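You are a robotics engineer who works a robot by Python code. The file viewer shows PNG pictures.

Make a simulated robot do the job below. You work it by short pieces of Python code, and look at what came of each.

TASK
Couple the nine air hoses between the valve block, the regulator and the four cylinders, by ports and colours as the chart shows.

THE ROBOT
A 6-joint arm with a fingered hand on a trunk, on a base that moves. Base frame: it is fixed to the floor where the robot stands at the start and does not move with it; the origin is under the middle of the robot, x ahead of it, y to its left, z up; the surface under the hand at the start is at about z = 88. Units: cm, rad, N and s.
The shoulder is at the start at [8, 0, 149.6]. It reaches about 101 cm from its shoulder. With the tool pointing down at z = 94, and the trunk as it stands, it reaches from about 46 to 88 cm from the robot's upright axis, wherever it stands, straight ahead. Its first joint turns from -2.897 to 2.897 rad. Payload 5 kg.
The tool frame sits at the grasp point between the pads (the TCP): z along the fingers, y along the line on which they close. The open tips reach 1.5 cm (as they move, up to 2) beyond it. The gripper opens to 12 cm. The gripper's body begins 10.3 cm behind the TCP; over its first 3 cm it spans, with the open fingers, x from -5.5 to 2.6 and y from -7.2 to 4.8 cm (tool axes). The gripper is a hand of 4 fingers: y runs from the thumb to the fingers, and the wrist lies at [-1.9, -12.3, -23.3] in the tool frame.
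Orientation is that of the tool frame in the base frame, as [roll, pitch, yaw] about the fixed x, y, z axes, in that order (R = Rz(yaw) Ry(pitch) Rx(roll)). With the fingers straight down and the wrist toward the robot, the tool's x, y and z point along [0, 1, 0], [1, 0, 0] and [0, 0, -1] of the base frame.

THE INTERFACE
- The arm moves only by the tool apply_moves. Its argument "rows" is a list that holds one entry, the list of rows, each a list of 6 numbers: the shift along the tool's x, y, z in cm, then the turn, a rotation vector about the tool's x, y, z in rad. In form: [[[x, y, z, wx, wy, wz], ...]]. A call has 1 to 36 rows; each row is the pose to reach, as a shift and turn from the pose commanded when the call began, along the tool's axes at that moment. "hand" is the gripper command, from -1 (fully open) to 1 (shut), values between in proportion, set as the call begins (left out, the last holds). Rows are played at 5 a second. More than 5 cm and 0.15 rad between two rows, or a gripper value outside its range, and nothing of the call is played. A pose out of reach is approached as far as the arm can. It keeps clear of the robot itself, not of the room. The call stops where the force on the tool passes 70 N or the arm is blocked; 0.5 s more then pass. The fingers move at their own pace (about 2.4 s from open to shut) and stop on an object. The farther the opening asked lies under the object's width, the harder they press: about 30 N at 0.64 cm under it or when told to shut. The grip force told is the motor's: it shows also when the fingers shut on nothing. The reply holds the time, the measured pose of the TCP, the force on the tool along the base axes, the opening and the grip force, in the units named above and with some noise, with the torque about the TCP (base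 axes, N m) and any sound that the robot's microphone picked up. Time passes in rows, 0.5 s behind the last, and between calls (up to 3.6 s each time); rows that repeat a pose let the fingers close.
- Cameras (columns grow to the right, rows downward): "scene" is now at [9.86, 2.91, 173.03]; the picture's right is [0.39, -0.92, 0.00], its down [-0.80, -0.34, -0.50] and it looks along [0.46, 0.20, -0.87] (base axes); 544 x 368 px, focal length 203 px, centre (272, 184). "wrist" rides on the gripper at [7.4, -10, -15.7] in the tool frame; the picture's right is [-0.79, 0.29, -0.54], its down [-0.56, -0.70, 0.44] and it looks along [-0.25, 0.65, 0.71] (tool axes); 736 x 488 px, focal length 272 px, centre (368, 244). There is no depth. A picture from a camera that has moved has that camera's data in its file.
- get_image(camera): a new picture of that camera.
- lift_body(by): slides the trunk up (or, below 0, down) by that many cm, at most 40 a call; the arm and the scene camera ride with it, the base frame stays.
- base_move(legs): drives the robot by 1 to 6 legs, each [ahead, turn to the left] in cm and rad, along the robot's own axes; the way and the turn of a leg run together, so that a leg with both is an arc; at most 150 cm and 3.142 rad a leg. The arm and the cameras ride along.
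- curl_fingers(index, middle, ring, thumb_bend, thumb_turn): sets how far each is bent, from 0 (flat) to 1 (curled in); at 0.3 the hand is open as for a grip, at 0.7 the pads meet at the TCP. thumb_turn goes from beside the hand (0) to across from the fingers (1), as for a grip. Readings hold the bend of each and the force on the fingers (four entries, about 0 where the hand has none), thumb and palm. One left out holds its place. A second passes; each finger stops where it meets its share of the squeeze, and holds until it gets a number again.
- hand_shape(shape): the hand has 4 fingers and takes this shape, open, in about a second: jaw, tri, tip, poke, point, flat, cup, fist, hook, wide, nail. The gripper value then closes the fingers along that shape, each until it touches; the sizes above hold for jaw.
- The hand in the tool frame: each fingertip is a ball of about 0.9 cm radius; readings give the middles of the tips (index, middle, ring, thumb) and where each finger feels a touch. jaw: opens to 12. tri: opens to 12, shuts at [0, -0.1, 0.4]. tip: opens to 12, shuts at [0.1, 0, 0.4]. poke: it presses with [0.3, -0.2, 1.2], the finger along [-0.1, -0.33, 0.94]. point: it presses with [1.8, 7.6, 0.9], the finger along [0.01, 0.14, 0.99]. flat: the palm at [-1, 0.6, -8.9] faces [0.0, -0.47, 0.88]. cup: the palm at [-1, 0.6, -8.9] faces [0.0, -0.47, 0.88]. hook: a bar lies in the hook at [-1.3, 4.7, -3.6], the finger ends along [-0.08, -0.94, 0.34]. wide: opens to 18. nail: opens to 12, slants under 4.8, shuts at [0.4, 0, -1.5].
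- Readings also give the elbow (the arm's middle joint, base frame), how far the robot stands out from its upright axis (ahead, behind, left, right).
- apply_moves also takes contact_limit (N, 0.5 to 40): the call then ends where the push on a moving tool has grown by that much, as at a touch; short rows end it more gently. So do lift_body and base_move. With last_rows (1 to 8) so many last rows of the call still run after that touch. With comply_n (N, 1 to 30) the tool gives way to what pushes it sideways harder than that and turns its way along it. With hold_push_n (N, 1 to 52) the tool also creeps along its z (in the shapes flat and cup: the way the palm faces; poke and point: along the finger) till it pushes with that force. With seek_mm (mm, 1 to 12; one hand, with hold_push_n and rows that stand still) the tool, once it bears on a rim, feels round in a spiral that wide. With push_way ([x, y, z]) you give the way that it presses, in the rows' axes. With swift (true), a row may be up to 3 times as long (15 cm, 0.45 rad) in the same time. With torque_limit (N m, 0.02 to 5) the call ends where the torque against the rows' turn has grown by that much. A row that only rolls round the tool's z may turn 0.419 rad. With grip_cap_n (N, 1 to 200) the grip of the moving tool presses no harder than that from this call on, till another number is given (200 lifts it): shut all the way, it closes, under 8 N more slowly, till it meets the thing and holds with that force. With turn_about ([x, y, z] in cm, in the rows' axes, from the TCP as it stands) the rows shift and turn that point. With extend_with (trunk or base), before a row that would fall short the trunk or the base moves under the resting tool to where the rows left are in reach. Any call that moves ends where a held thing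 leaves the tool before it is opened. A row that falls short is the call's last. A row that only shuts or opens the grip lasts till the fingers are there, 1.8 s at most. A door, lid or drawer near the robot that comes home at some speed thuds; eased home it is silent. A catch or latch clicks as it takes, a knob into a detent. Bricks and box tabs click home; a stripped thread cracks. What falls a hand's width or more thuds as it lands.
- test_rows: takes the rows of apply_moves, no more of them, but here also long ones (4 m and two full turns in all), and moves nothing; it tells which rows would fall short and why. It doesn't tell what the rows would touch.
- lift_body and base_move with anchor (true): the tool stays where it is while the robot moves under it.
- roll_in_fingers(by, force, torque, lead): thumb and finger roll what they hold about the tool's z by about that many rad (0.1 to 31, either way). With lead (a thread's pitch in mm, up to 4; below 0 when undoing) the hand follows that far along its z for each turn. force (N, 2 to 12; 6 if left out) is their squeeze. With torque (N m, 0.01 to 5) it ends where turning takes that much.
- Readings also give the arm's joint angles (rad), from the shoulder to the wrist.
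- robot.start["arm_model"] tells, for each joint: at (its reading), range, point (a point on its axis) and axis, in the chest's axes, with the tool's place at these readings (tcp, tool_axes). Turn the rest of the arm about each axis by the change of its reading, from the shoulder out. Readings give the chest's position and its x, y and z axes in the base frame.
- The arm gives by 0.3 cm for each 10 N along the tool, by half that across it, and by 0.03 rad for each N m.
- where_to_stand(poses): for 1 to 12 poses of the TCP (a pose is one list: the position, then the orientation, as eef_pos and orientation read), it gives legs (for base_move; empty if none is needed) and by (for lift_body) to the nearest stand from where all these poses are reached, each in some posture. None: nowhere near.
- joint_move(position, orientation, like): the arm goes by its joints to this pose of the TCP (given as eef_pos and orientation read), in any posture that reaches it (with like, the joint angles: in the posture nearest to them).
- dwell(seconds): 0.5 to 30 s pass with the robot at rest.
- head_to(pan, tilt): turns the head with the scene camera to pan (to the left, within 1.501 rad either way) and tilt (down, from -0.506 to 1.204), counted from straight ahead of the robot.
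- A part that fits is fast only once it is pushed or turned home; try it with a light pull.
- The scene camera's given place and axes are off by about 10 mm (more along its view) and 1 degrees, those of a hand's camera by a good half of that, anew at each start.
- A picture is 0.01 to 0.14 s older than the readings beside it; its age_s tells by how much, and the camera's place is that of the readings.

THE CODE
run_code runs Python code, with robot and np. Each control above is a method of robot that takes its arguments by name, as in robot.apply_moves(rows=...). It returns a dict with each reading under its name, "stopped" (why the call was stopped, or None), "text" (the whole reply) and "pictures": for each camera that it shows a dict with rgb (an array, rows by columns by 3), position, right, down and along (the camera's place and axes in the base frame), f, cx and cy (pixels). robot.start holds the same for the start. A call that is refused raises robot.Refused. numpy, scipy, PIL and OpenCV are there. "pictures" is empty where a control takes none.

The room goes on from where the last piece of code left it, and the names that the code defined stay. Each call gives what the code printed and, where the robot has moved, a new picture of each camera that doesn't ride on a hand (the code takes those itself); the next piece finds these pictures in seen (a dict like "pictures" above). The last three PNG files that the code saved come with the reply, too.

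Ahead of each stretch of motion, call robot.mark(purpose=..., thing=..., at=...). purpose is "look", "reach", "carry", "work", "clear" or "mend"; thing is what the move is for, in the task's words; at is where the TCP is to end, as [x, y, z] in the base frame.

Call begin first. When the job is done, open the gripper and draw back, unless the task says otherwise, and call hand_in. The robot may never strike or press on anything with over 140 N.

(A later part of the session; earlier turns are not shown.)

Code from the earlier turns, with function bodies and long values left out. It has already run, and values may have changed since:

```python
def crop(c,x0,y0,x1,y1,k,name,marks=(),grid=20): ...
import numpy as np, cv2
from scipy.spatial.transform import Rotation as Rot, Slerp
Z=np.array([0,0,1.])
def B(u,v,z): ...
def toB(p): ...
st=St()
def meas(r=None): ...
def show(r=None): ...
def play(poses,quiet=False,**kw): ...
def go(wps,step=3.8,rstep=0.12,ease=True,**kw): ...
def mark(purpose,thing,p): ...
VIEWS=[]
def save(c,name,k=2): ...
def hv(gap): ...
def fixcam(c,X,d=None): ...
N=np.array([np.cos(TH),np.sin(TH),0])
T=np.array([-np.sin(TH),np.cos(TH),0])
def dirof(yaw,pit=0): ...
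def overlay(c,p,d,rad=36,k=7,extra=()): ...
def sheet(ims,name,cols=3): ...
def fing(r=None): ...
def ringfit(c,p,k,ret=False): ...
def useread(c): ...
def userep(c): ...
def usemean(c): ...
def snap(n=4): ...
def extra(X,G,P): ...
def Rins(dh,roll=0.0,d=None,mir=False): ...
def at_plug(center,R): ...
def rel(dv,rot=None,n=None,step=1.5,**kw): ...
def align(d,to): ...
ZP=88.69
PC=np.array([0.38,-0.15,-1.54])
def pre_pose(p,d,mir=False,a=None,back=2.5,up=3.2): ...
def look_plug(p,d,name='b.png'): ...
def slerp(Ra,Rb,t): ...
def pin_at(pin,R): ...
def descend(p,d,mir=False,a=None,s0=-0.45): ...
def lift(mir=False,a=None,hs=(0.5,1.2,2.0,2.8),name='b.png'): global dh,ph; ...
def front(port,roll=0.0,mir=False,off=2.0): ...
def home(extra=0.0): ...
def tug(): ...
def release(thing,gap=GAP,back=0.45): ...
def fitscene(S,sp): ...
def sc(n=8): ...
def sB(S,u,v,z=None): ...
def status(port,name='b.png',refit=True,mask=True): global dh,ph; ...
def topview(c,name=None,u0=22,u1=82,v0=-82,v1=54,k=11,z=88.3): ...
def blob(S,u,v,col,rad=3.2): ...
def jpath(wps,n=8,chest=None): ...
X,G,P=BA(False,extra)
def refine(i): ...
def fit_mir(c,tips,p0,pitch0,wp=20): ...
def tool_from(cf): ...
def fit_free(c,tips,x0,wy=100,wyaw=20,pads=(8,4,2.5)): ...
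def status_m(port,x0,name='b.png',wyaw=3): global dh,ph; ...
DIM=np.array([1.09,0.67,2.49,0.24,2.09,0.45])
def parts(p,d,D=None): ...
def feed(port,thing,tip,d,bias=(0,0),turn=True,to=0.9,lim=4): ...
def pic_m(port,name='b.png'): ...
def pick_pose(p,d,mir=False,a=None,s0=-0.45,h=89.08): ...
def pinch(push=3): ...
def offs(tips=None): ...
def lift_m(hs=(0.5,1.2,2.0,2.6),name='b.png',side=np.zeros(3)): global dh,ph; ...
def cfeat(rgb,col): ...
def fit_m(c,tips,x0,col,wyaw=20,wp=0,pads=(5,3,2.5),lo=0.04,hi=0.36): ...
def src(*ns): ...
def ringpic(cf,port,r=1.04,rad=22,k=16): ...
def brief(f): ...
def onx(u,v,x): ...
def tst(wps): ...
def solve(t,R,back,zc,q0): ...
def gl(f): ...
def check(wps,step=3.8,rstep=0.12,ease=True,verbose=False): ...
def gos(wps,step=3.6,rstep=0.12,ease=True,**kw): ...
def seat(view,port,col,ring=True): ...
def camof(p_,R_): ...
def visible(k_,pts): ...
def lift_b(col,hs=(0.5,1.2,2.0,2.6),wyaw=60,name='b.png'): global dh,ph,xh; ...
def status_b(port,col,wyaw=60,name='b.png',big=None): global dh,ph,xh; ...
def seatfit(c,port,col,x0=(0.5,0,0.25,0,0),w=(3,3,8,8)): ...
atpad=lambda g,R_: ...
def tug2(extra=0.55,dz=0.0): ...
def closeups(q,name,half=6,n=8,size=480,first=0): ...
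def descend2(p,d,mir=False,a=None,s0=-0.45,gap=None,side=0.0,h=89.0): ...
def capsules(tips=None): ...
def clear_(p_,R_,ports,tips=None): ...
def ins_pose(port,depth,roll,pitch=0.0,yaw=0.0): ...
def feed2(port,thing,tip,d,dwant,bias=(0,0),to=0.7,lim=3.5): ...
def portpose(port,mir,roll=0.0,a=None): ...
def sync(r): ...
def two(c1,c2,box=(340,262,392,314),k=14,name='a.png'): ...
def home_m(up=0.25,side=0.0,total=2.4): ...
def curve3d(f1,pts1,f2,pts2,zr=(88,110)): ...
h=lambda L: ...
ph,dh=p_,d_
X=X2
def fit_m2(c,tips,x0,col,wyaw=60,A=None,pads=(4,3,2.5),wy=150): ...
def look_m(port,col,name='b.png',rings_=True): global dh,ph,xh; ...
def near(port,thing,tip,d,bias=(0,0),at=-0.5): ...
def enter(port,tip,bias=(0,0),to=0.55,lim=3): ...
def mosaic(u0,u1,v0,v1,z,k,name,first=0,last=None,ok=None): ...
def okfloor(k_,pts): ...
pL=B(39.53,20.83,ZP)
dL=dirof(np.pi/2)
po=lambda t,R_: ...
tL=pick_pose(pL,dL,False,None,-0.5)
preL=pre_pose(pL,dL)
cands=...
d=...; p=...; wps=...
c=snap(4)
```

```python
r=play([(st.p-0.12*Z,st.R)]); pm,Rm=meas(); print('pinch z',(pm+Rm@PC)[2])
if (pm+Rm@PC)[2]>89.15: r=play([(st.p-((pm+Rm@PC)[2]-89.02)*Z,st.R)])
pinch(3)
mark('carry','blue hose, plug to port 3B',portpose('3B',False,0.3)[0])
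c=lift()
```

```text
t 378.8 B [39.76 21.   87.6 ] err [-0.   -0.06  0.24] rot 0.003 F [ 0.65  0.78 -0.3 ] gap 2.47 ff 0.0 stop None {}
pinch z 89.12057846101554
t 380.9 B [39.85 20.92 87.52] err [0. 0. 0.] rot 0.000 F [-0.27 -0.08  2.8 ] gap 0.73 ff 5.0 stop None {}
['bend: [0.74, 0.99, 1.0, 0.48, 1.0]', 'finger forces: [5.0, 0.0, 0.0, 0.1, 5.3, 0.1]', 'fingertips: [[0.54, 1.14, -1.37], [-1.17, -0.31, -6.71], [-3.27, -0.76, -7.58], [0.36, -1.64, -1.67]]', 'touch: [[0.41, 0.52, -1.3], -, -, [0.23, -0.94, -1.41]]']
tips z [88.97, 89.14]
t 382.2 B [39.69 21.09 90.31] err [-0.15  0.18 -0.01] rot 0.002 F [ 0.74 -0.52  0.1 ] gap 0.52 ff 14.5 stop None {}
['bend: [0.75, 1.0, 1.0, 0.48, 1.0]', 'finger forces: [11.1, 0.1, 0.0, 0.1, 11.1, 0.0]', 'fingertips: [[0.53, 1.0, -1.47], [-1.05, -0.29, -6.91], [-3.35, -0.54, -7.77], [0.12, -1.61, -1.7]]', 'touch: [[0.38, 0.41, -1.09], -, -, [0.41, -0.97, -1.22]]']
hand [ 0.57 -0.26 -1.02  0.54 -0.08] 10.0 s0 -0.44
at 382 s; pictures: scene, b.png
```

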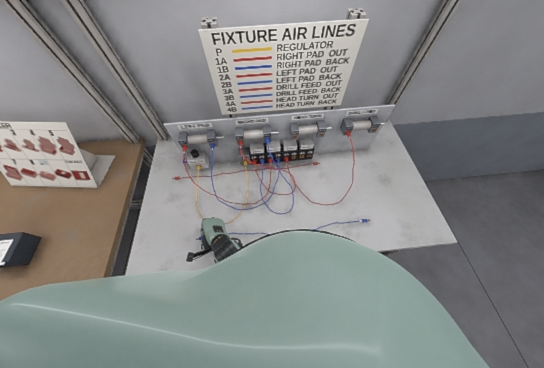

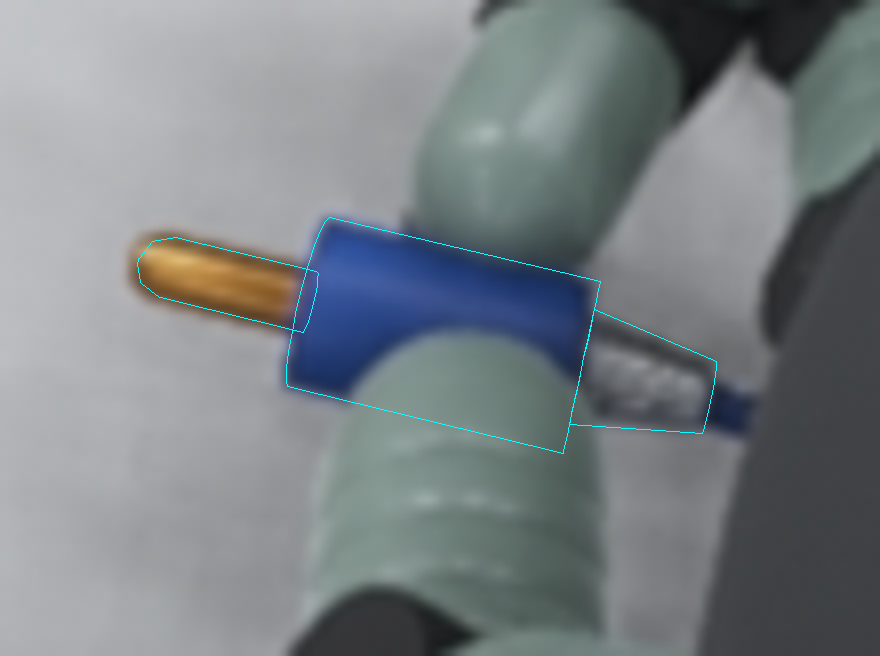

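```python
for roll in (0.2,0.3,0.4): print(roll,clear_(*ins_pose('3B',1.4,roll),['3A']),toB(camof(*ins_pose('3B',1.4,roll))['position']))
tF,RF=front('3B',0.3,False,1.5); R0=st.R.copy()
wps=[(B(45,15,100),slerp(R0,RF,0.18)),(B(54,-1,106),slerp(R0,RF,0.6)),(B(60,-17.5,101),slerp(R0,RF,0.95)),(tF-2.5*N+0.8*Z,RF),(tF,RF)]
thing='blue hose, plug into port 3B'
mark('carry',thing,tF)
r=gos(wps,step=3.4); fing()
c,tip,dd=status('3B'); save(c,'a.png')
```

```text
0.2 {'th': -0.18, 'ix': 3.31, 'md': 3.35} [ 70.68 -14.82 109.77]
0.3 {'th': 0.14, 'ix': 3.31, 'md': 3.41} [ 70.68 -16.47 110.25]
0.4 {'th': 0.44, 'ix': 3.31, 'md': 3.47} [ 70.68 -18.16 110.56]
rows 22 qmin [-1.17 -0.42  1.7  -0.35 -1.68  0.85] qmax [-0.33  0.18  2.48 -0.05 -0.94  1.71] err 0.0 elbow zmin 106 umax 23
t 387.0 B [ 68.94 -20.39  92.29] err [ 0.06 -0.05 -0.05] rot 0.009 F [-0.44  0.24  0.5 ] gap 0.52 ff 13.9 stop None {}
['bend: [0.75, 1.0, 1.0, 0.48, 1.0]', 'finger forces: [11.6, 0.0, 0.0, 0.1, 11.4, 0.0]', 'fingertips: [[0.53, 1.0, -1.47], [-1.05, -0.29, -6.91], [-3.35, -0.54, -7.77], [0.33, -1.5, -1.7]]', 'touch: [[0.45, 0.36, -1.18], -, -, [0.35, -0.76, -1.19]]']
hand [ 0.57 -0.2  -0.95  0.53 -0.05] 22.3
ring [ 0.02 -0.03  0.51  1.11] rms 0.10 px [-0.03  0.49]
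tip-port [-1.45 -0.06 -0.17] dir [ 1.   -0.03  0.01]
at 387 s; pictures: scene, b.png, a.png
```

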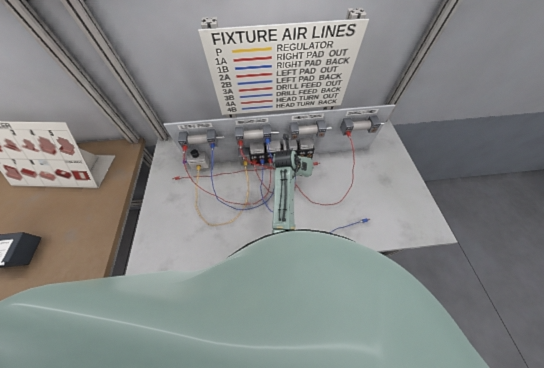

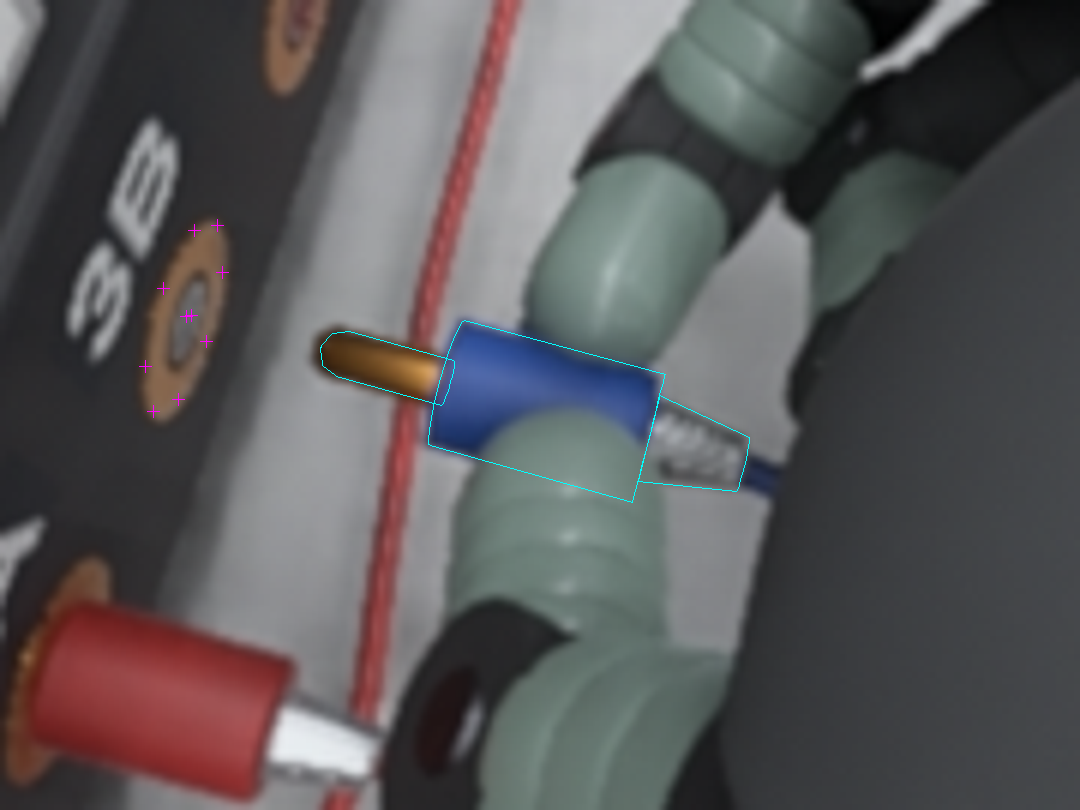

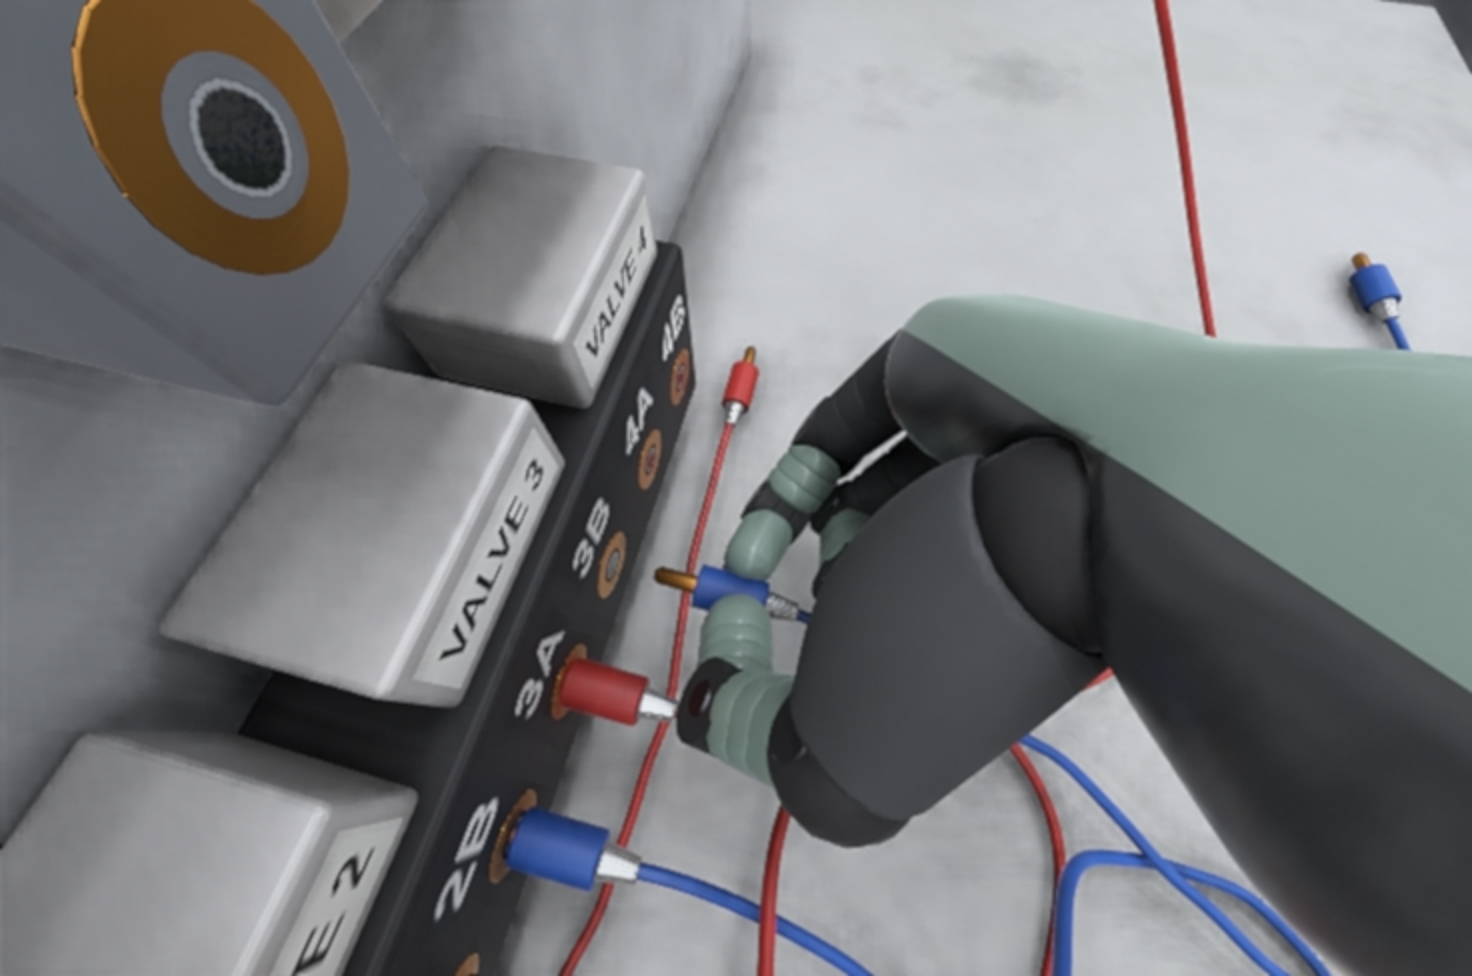

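```python
def near2(port,thing,tip,d,bias=(0,0),at=-0.45,droll=0.0,pitch=0.0):
    e=toB(tip-P[port]); dw=N*np.cos(pitch)+Z*np.sin(pitch); R=Rot.from_rotvec(dw*droll).as_matrix()@align(d,dw)@st.R; tl=ph+dh*DIM[2]
    t0=st.p+st.R@tl; lat=(bias[0]-e[1])*T+(bias[1]-e[2])*Z; t1=t0+lat+(at-e[0])*N; p1=t1-R@tl
    mark('work',thing,p1+(1.4-at)*N); Rm=slerp(st.R,R,0.6)
    return play([((t0+(t1-t0)*0.55+0.3*lat)-Rm@tl,Rm),(p1,R)])
r=near2('3B',thing,tip,dd,bias=(0.02,0.0),droll=0.08,pitch=0.02)
c,tip,dd=status('3B'); pm,Rm=meas(); pe=pm+(1.4-toB(tip-P['3B'])[0])*N
print(clear_(pe,Rm,['3A']),toB(camof(pe,Rm)['position']))
```

```text
t 387.8 B [ 69.95 -20.26  92.27] err [ 0.06 -0.03 -0.23] rot 0.007 F [-0.73  0.74  0.3 ] gap 0.52 ff 14.1 stop None {}
hand [ 0.57 -0.2  -0.95  0.53 -0.05] 14.3
ring [ 0.04 -0.08  0.5   1.12] rms 0.15 px [0.04 0.86]
tip-port [-0.41  0.08 -0.13] dir [ 1.   -0.01  0.02]
{'th': 0.37, 'ix': 3.33, 'md': 3.53} [ 70.31 -17.74 110.39]
at 388 s; pictures: scene, b.png
```

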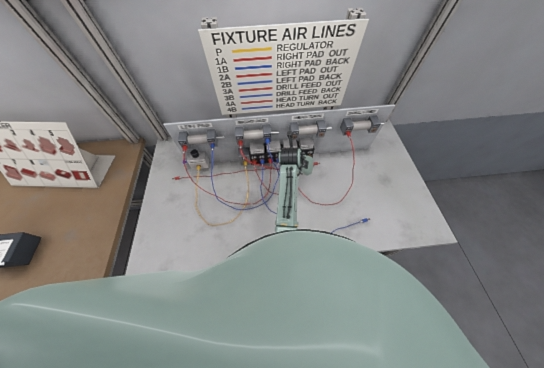

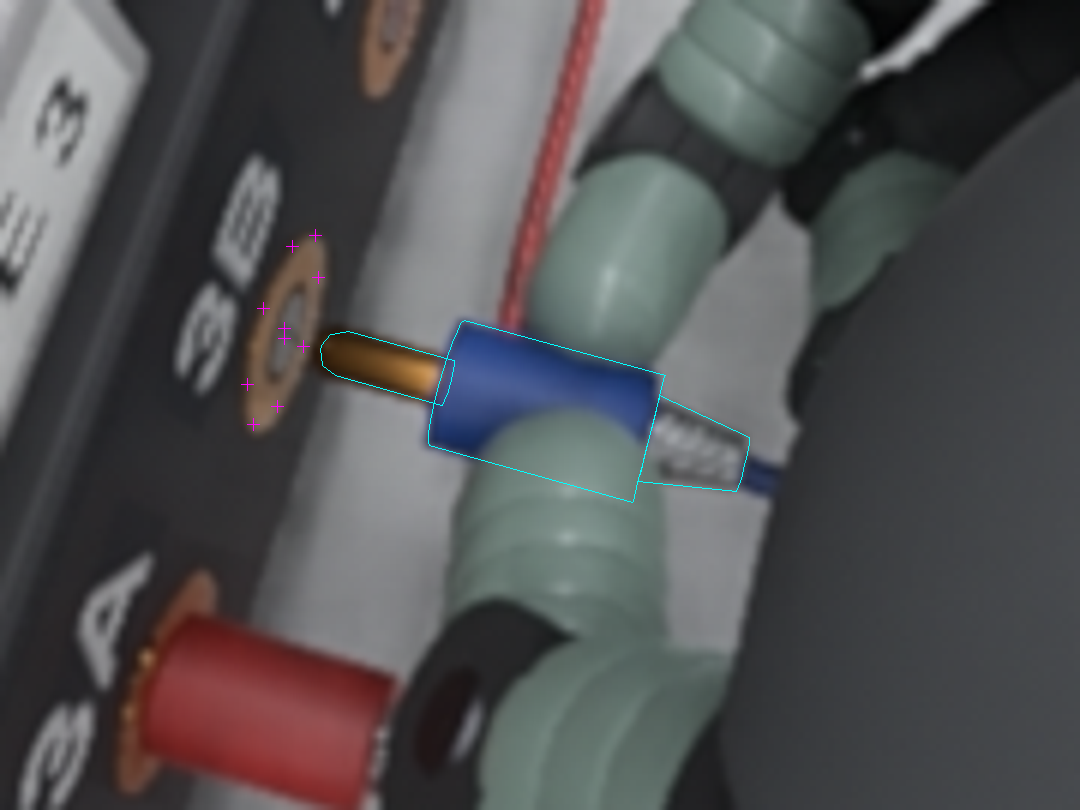

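```python
dep=enter('3B',tip,bias=(0.03,0.0),to=0.6,lim=3); fing()
c,tip,dd=status('3B')
```

```text
t 389.6 B [ 70.47 -20.35  92.49] err [0. 0. 0.] rot 0.000 F [-0.01 -0.22 -1.4 ] gap 0.54 ff 14.2 stop stopped in row 6: the force on the tool changed by as much as was asked; the commanded pose now lies on the row's line, as far along as the tool got {}
depth 0.11
['bend: [0.75, 1.0, 1.0, 0.48, 1.0]', 'finger forces: [12.0, 0.0, 0.1, 0.1, 10.6, 0.0]', 'fingertips: [[0.52, 1.06, -1.32], [-1.05, -0.29, -6.91], [-3.35, -0.54, -7.77], [0.33, -1.5, -1.7]]', 'touch: [[0.55, 0.47, -1.0], -, -, [0.3, -0.83, -1.19]]']
hand [ 0.55 -0.17 -0.91  0.56  0.01] 11.3
ring [-0.04 -0.02  0.3   1.13] rms 0.29 px [ 0.24 -0.56]
tip-port [ 0.17 -0.08 -0.17] dir [ 1.   -0.04 -0.03]
at 390 s; pictures: scene, b.png
```

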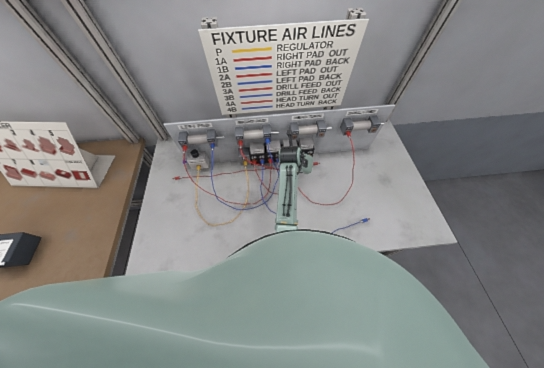

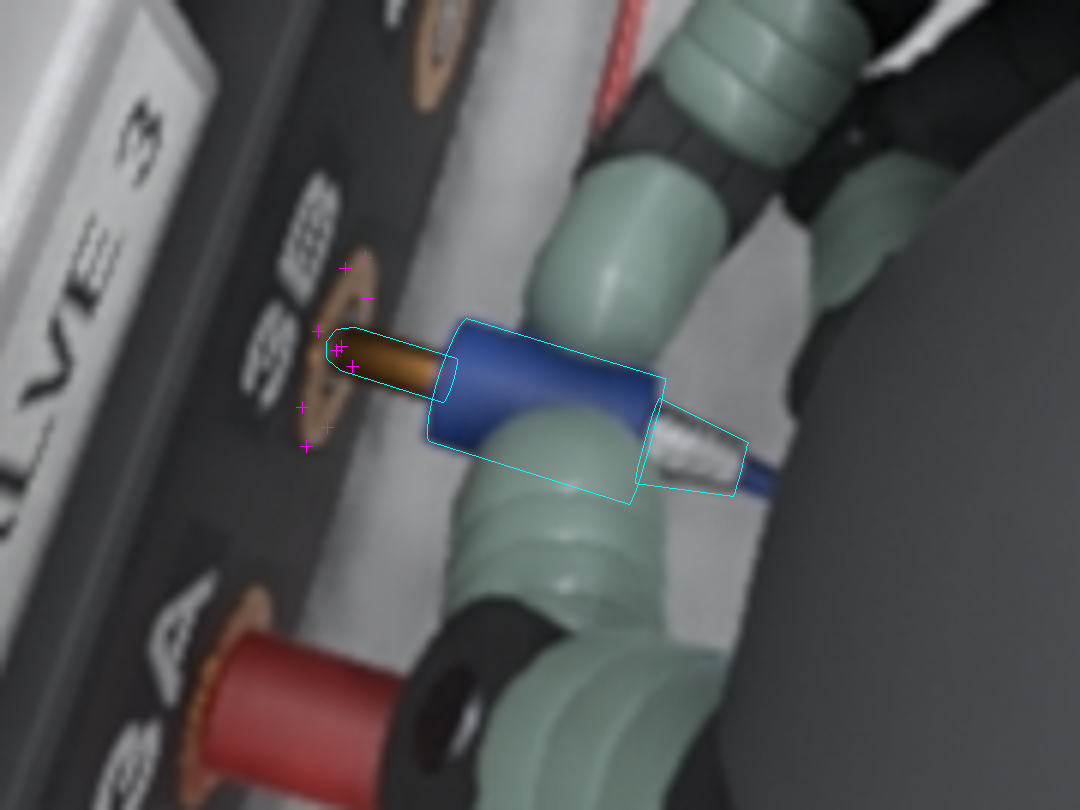

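```python
print(st.r['text'][:700])
cA=VIEWS[-2]; two(cA,c,box=(310,268,362,312),k=14)
p_,d_,im=seatfit(c,'3B','b',x0=(0.2,0,0,0,0))
```

```text
t: 389.6
eef_pos: [71.6, 15.93, 92.49]
orientation: [-2.716, -0.491, 0.242]
wrist_force: [0.1, -0.2, -1.4]
moment: [-0.01, 0.02, -0.02]
finger_gap: 0.54
finger_force: 14.2
shape: nail
bend: [0.75, 1.0, 1.0, 0.48, 1.0]
finger forces: [12.0, 0.0, 0.1, 0.1, 10.6, 0.0]
fingertips: [[0.52, 1.06, -1.32], [-1.05, -0.29, -6.91], [-3.35, -0.54, -7.77], [0.33, -1.5, -1.7]]
touch: [[0.55, 0.47, -1.0], -, -, [0.3, -0.83, -1.19]]
joint angles: [-0.318, 0.223, 0.0, 1.656, -0.257, -1.41, 1.679]
elbow: [25.59, 4.12, 108.02]
joints allow a turn about the tool's z of: [1.571, -4.189]
trunk travel left (down, up): [-74.9, 9.1]
robot x, y, heading: [5.55, 0.0, 0.0]
stands out: [68.8, 29.6, 33.8, 33.8]
chest pos
seat [ 0.16 -0.05 -0.   -0.07  0.  ] 6.2
at 390 s; pictures: a.png
```

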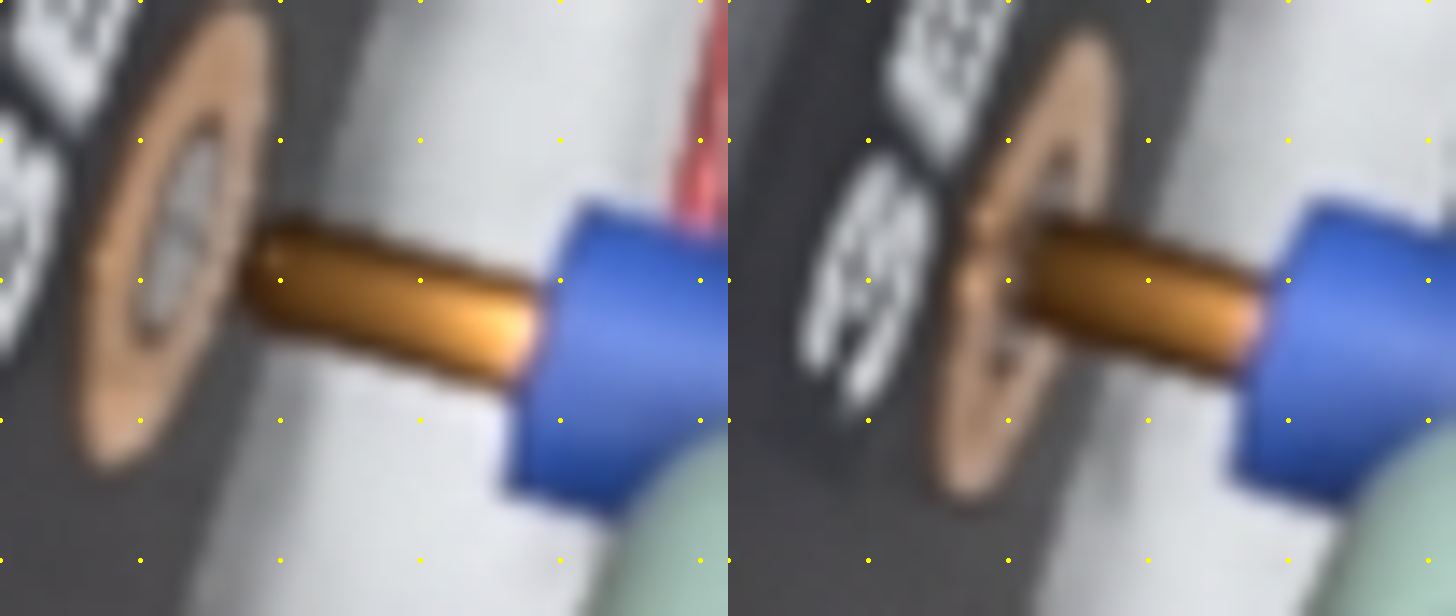

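```python
r=home_m(0,0,total=2.4)
c=snap(4); crop(c,300,230,420,340,7,'b.png')
```

```text
t 391.5 B [ 72.04 -20.25  92.52] err [-0.72  0.1   0.03] rot 0.006 F [-19.    -1.82   0.7 ] gap 0.47 ff 29.8 stop None {'heard': 'snap'}
['bend: [0.74, 1.0, 1.0, 0.48, 1.0]', 'finger forces: [30.6, 0.1, 0.1, 0.0, 28.7, 0.0]', 'fingertips: [[0.52, 1.06, -1.32], [-1.04, -0.31, -7.08], [-3.35, -0.54, -7.77], [0.08, -1.28, -1.73]]', 'touch: [[0.43, 0.51, -0.91], -, -, [0.2, -0.78, -1.09]]', 'heard: snap']
depth 1.68
at 391 s; pictures: scene, b.png
```

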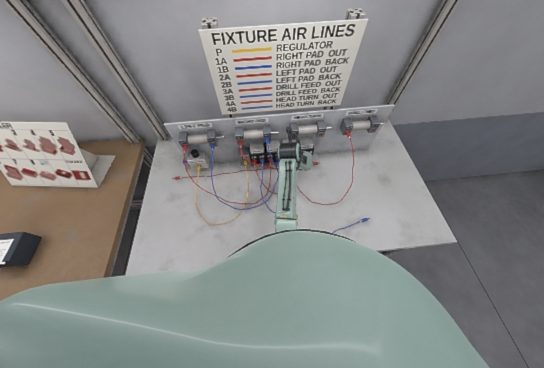

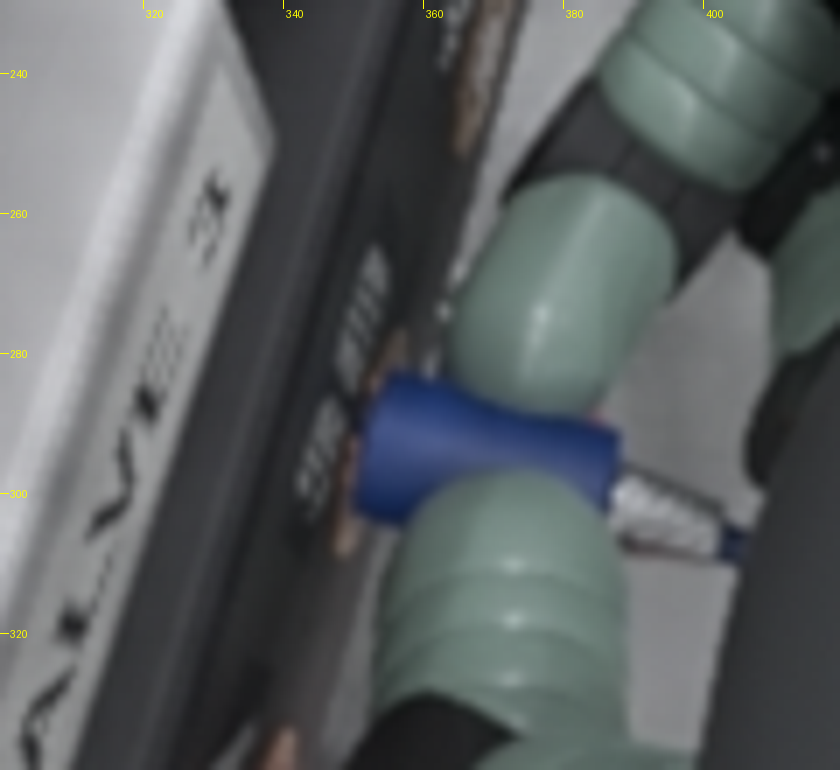

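```python
mark('work','blue hose at port 3B, light pull',st.p-1.4*N)
r=tug2(extra=0.35); fing()
c=snap(4); crop(c,300,230,420,340,7,'b.png')
if toB(r['wrist_force'])[0]>3:
    release('blue hose at port 3B',gap=1.9,back=0.45); show(); fing()
    S=sc(8); topview(S,'a.png'); print(blob(S,41,-46,'b'))
```

```text
t 392.5 B [ 71.91 -20.22  92.48] err [ 0.61  0.13 -0.01] rot 0.003 F [ 7.8  -2.21 -1.9 ] gap 0.35 ff 30.2 stop None {}
['bend: [0.74, 1.0, 1.0, 0.48, 1.0]', 'finger forces: [28.7, 0.0, 0.1, 0.0, 26.6, 0.1]', 'fingertips: [[0.52, 1.06, -1.32], [-1.04, -0.31, -7.08], [-3.35, -0.54, -7.77], [0.3, -1.47, -1.69]]', 'touch: [[0.51, 0.48, -0.9], -, -, [0.46, -0.8, -1.11]]']
gap 2.28
t 393.8 B [ 71.97 -20.08  92.26] err [0. 0. 0.] rot 0.000 F [ 0.2   0.57 -0.2 ] gap 2.28 ff 0.1 stop None {}
['bend: [0.72, 0.95, 0.97, 0.48, 1.0]', 'finger forces: [0.0, 0.1, 0.0, 0.0, 0.0, 0.0]', 'fingertips: [[0.47, 1.93, -1.5], [-1.11, -0.44, -5.9], [-3.3, -0.87, -6.88], [0.26, -2.24, -1.73]]']
[ 40.24 -45.99  88.69]
at 394 s; pictures: scene, b.png, a.png
```

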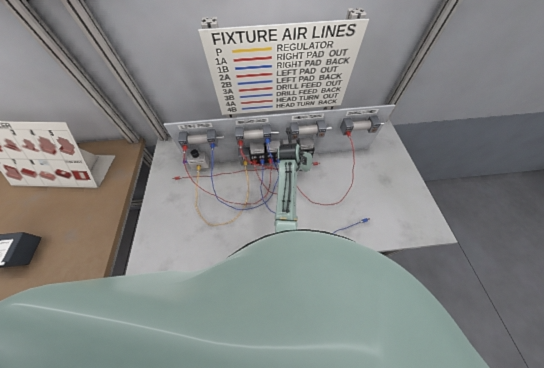

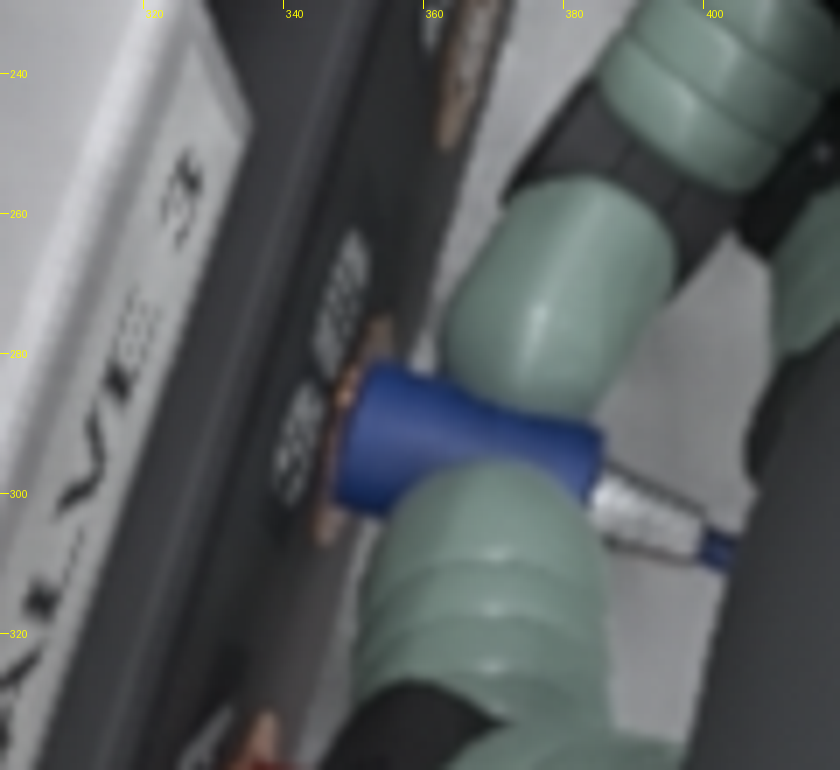

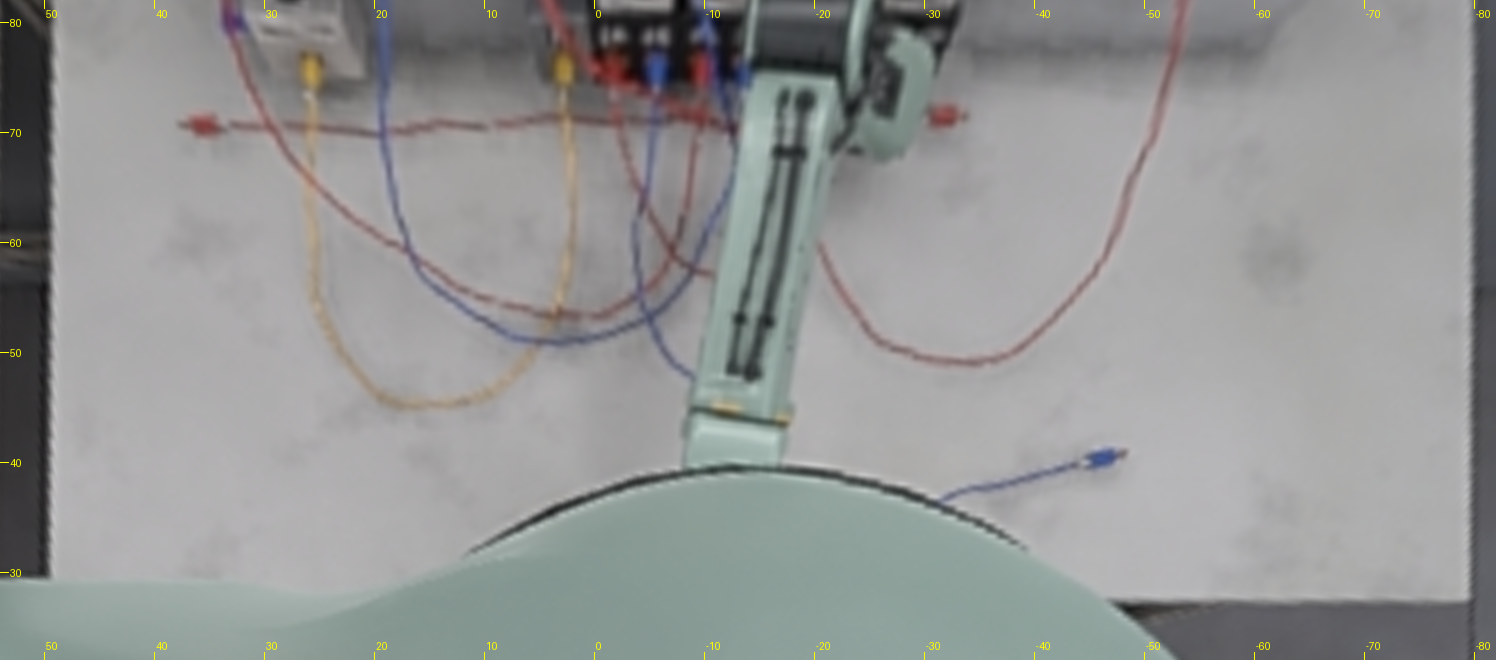

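```python
pR=B(40.24,-45.99,ZP); dR=dirof(-np.pi/2+0.24); pre=pre_pose(pR,dR); tR_=pick_pose(pR,dR,False,None,-0.5); R0=st.R.copy()
wps=[(st.p-0.8*N+2.6*Z,R0),(B(62,-23,99),slerp(R0,pre[1],0.08)),(B(49,-34,98),slerp(R0,pre[1],0.55)),pre]
if check(wps+[tR_]):
    mark('reach','blue hose of 3B, free plug',tR_[0])
    r=go(wps,step=3.6,hand=hv(2.5))
    c,p,d=look_plug(pR,dR); save(c,'a.png')
```

```text
rows 17 qmin [-0.32  0.02  1.52 -0.83 -1.87  1.64] qmax [ 0.07  0.26  2.08 -0.26 -1.43  2.39] err 0.0 elbow zmin 106 umax 26
t 397.4 B [ 39.06 -43.72  90.81] err [-0.44 -0.12  0.05] rot 0.003 F [ 0.15  0.49 -0.4 ] gap 2.49 ff 0.0 stop None {}
plug [ 40.27 -45.63  -1.36  -0.  ] cost 3.5 moved [0.03 0.36 0.  ]
at 397 s; pictures: scene, b.png, a.png
```

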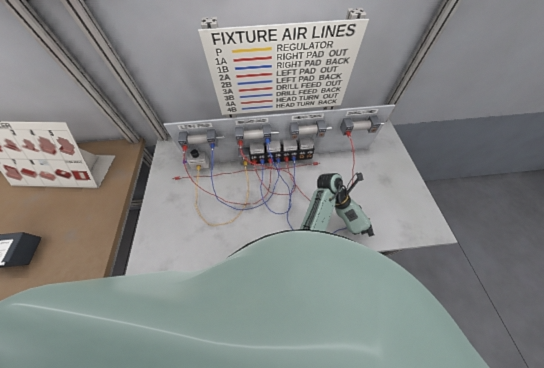

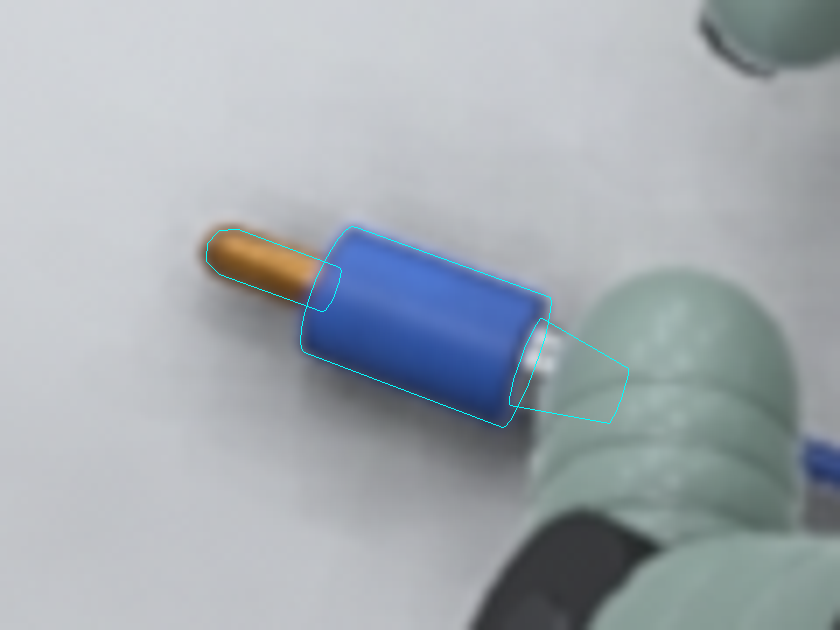

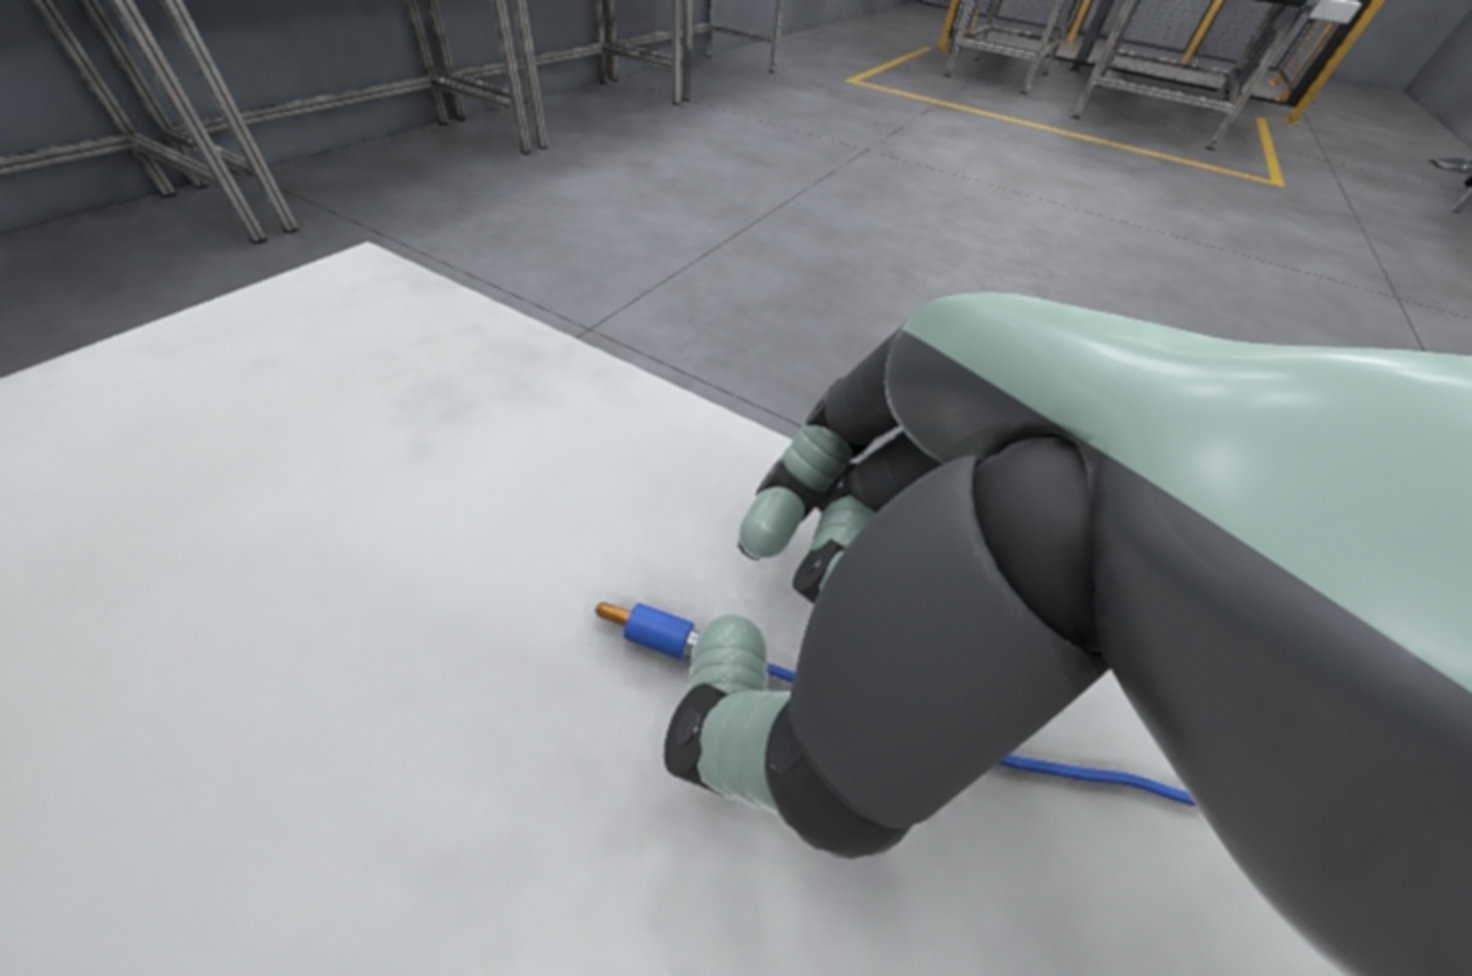

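```python
r=descend2(p,d,False,None,s0=-0.5)
c=snap(4); sheet([overlay(fixcam(c,X),p,d,rad=50,k=9)],'b.png')
```

```text
t 398.7 B [ 40.35 -45.54  87.49] err [0.23 0.07 0.01] rot 0.003 F [-0.02 -0.45 -0.4 ] gap 2.49 ff 0.0 stop None {}
['bend: [0.72, 0.93, 0.95, 0.48, 1.0]', 'finger forces: [0.0, 0.0, 0.0, 0.0, 0.3, 0.1]', 'fingertips: [[0.37, 2.2, -1.46], [-1.16, -0.51, -5.62], [-3.29, -0.81, -6.61], [0.26, -2.24, -1.73]]', 'touch: [-, -, -, [-0.32, -2.46, -0.72]]']
pinch vs plug: along -0.52 left 0.24 z 89.01
at 399 s; pictures: scene, b.png
```

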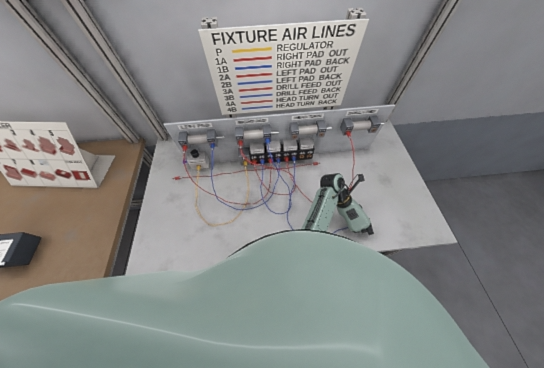

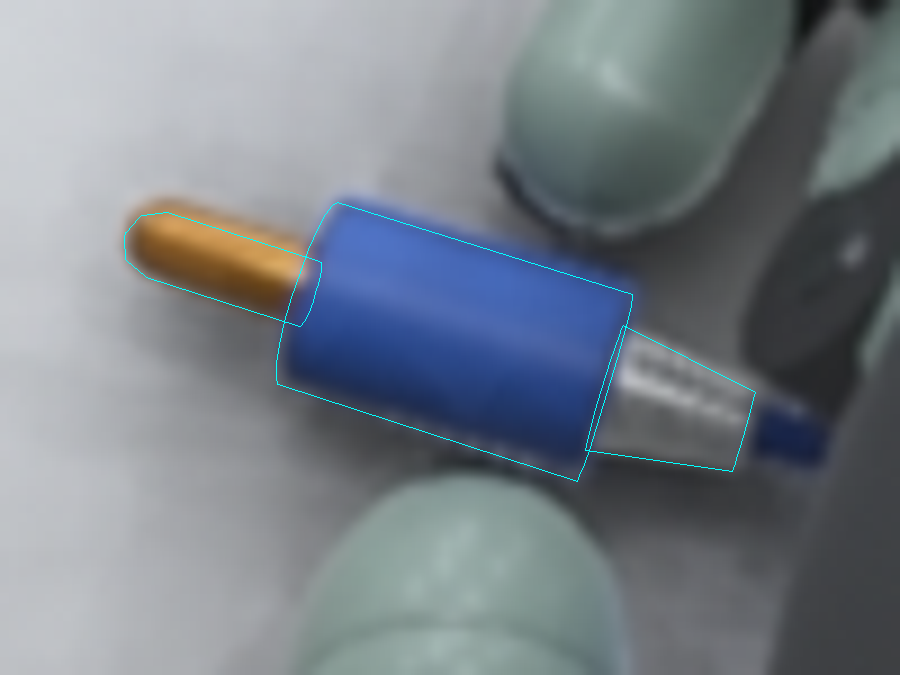

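```python
pinch(3)
mark('carry','blue hose of 3B, plug to DRILL FEED BACK',portpose('DFb',False,0.0)[0])
c=lift()
```

```text
t 401.0 B [ 40.35 -45.53  87.45] err [0. 0. 0.] rot 0.000 F [ 0.37 -1.    3.5 ] gap 0.72 ff 5.3 stop None {}
['bend: [0.74, 0.99, 1.0, 0.48, 1.0]', 'finger forces: [5.0, 0.0, 0.0, 0.0, 5.5, 0.1]', 'fingertips: [[0.44, 1.15, -1.36], [-1.06, -0.35, -6.64], [-3.23, -0.58, -7.59], [0.33, -1.57, -1.71]]', 'touch: [[0.43, 0.45, -1.28], -, -, [0.11, -1.0, -1.25]]']
tips z [88.84, 89.1]
t 402.2 B [ 40.54 -45.63  90.21] err [ 0.19 -0.11 -0.04] rot 0.007 F [-0.24  0.81 -0.8 ] gap 0.48 ff 13.6 stop None {}
['bend: [0.75, 1.0, 1.0, 0.48, 1.0]', 'finger forces: [11.4, 0.0, 0.0, 0.1, 11.7, 0.1]', 'fingertips: [[0.44, 1.15, -1.36], [-1.1, -0.21, -6.89], [-3.28, -0.55, -7.83], [0.2, -1.41, -1.6]]', 'touch: [[0.37, 0.55, -1.22], -, -, [0.24, -0.8, -1.34]]']
hand [ 0.66 -0.08 -0.76  0.54 -0.11] 10.4 s0 -0.63
at 402 s; pictures: scene, b.png
```

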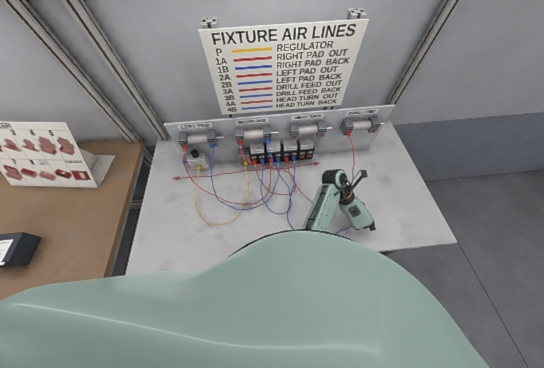

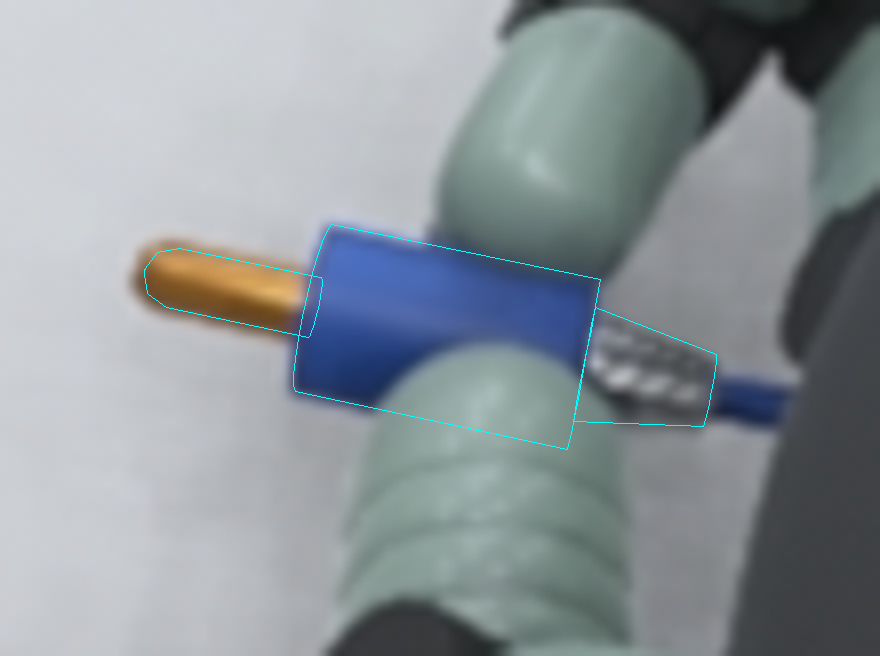

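```python
tF,RF=front('DFb',0.0,False,1.5); R0=st.R.copy()
wps=[(B(45,-51,96),slerp(R0,RF,0.25)),(B(58,-54.5,105),slerp(R0,RF,0.8)),(tF-2.5*N+0.2*Z,RF),(tF,RF)]
thing='blue hose of 3B, plug into DRILL FEED BACK'
mark('carry',thing,tF)
r=gos(wps,step=3.4); fing()
c,tip,dd=status('DFb'); save(c,'a.png')
```

```text
rows 14 qmin [ 0.06  0.16  1.52 -0.83 -1.82  1.17] qmax [ 0.2   0.52  1.76 -0.31 -1.28  2.32] err 0.0 elbow zmin 107 umax 31
t 405.5 B [ 68.74 -53.69 106.14] err [ 0.19 -0.16 -0.2 ] rot 0.003 F [-0.18 -0.13 -0.6 ] gap 0.49 ff 13.9 stop None {}
['bend: [0.75, 1.0, 1.0, 0.48, 1.0]', 'finger forces: [11.5, 0.1, 0.0, 0.0, 11.7, 0.1]', 'fingertips: [[0.44, 1.15, -1.36], [-1.1, -0.21, -6.89], [-3.28, -0.55, -7.83], [0.32, -1.59, -1.67]]', 'touch: [[0.42, 0.51, -1.15], -, -, [0.38, -0.78, -1.23]]']
hand [ 0.72 -0.17 -0.88  0.54 -0.08] 13.1
ring [-0.16 -0.06  0.53  1.07] rms 0.08 px [ 0.96 -1.46]
tip-port [-1.4  -0.13 -0.05] dir [ 1.   -0.02  0.01]
at 406 s; pictures: scene, b.png, a.png
```

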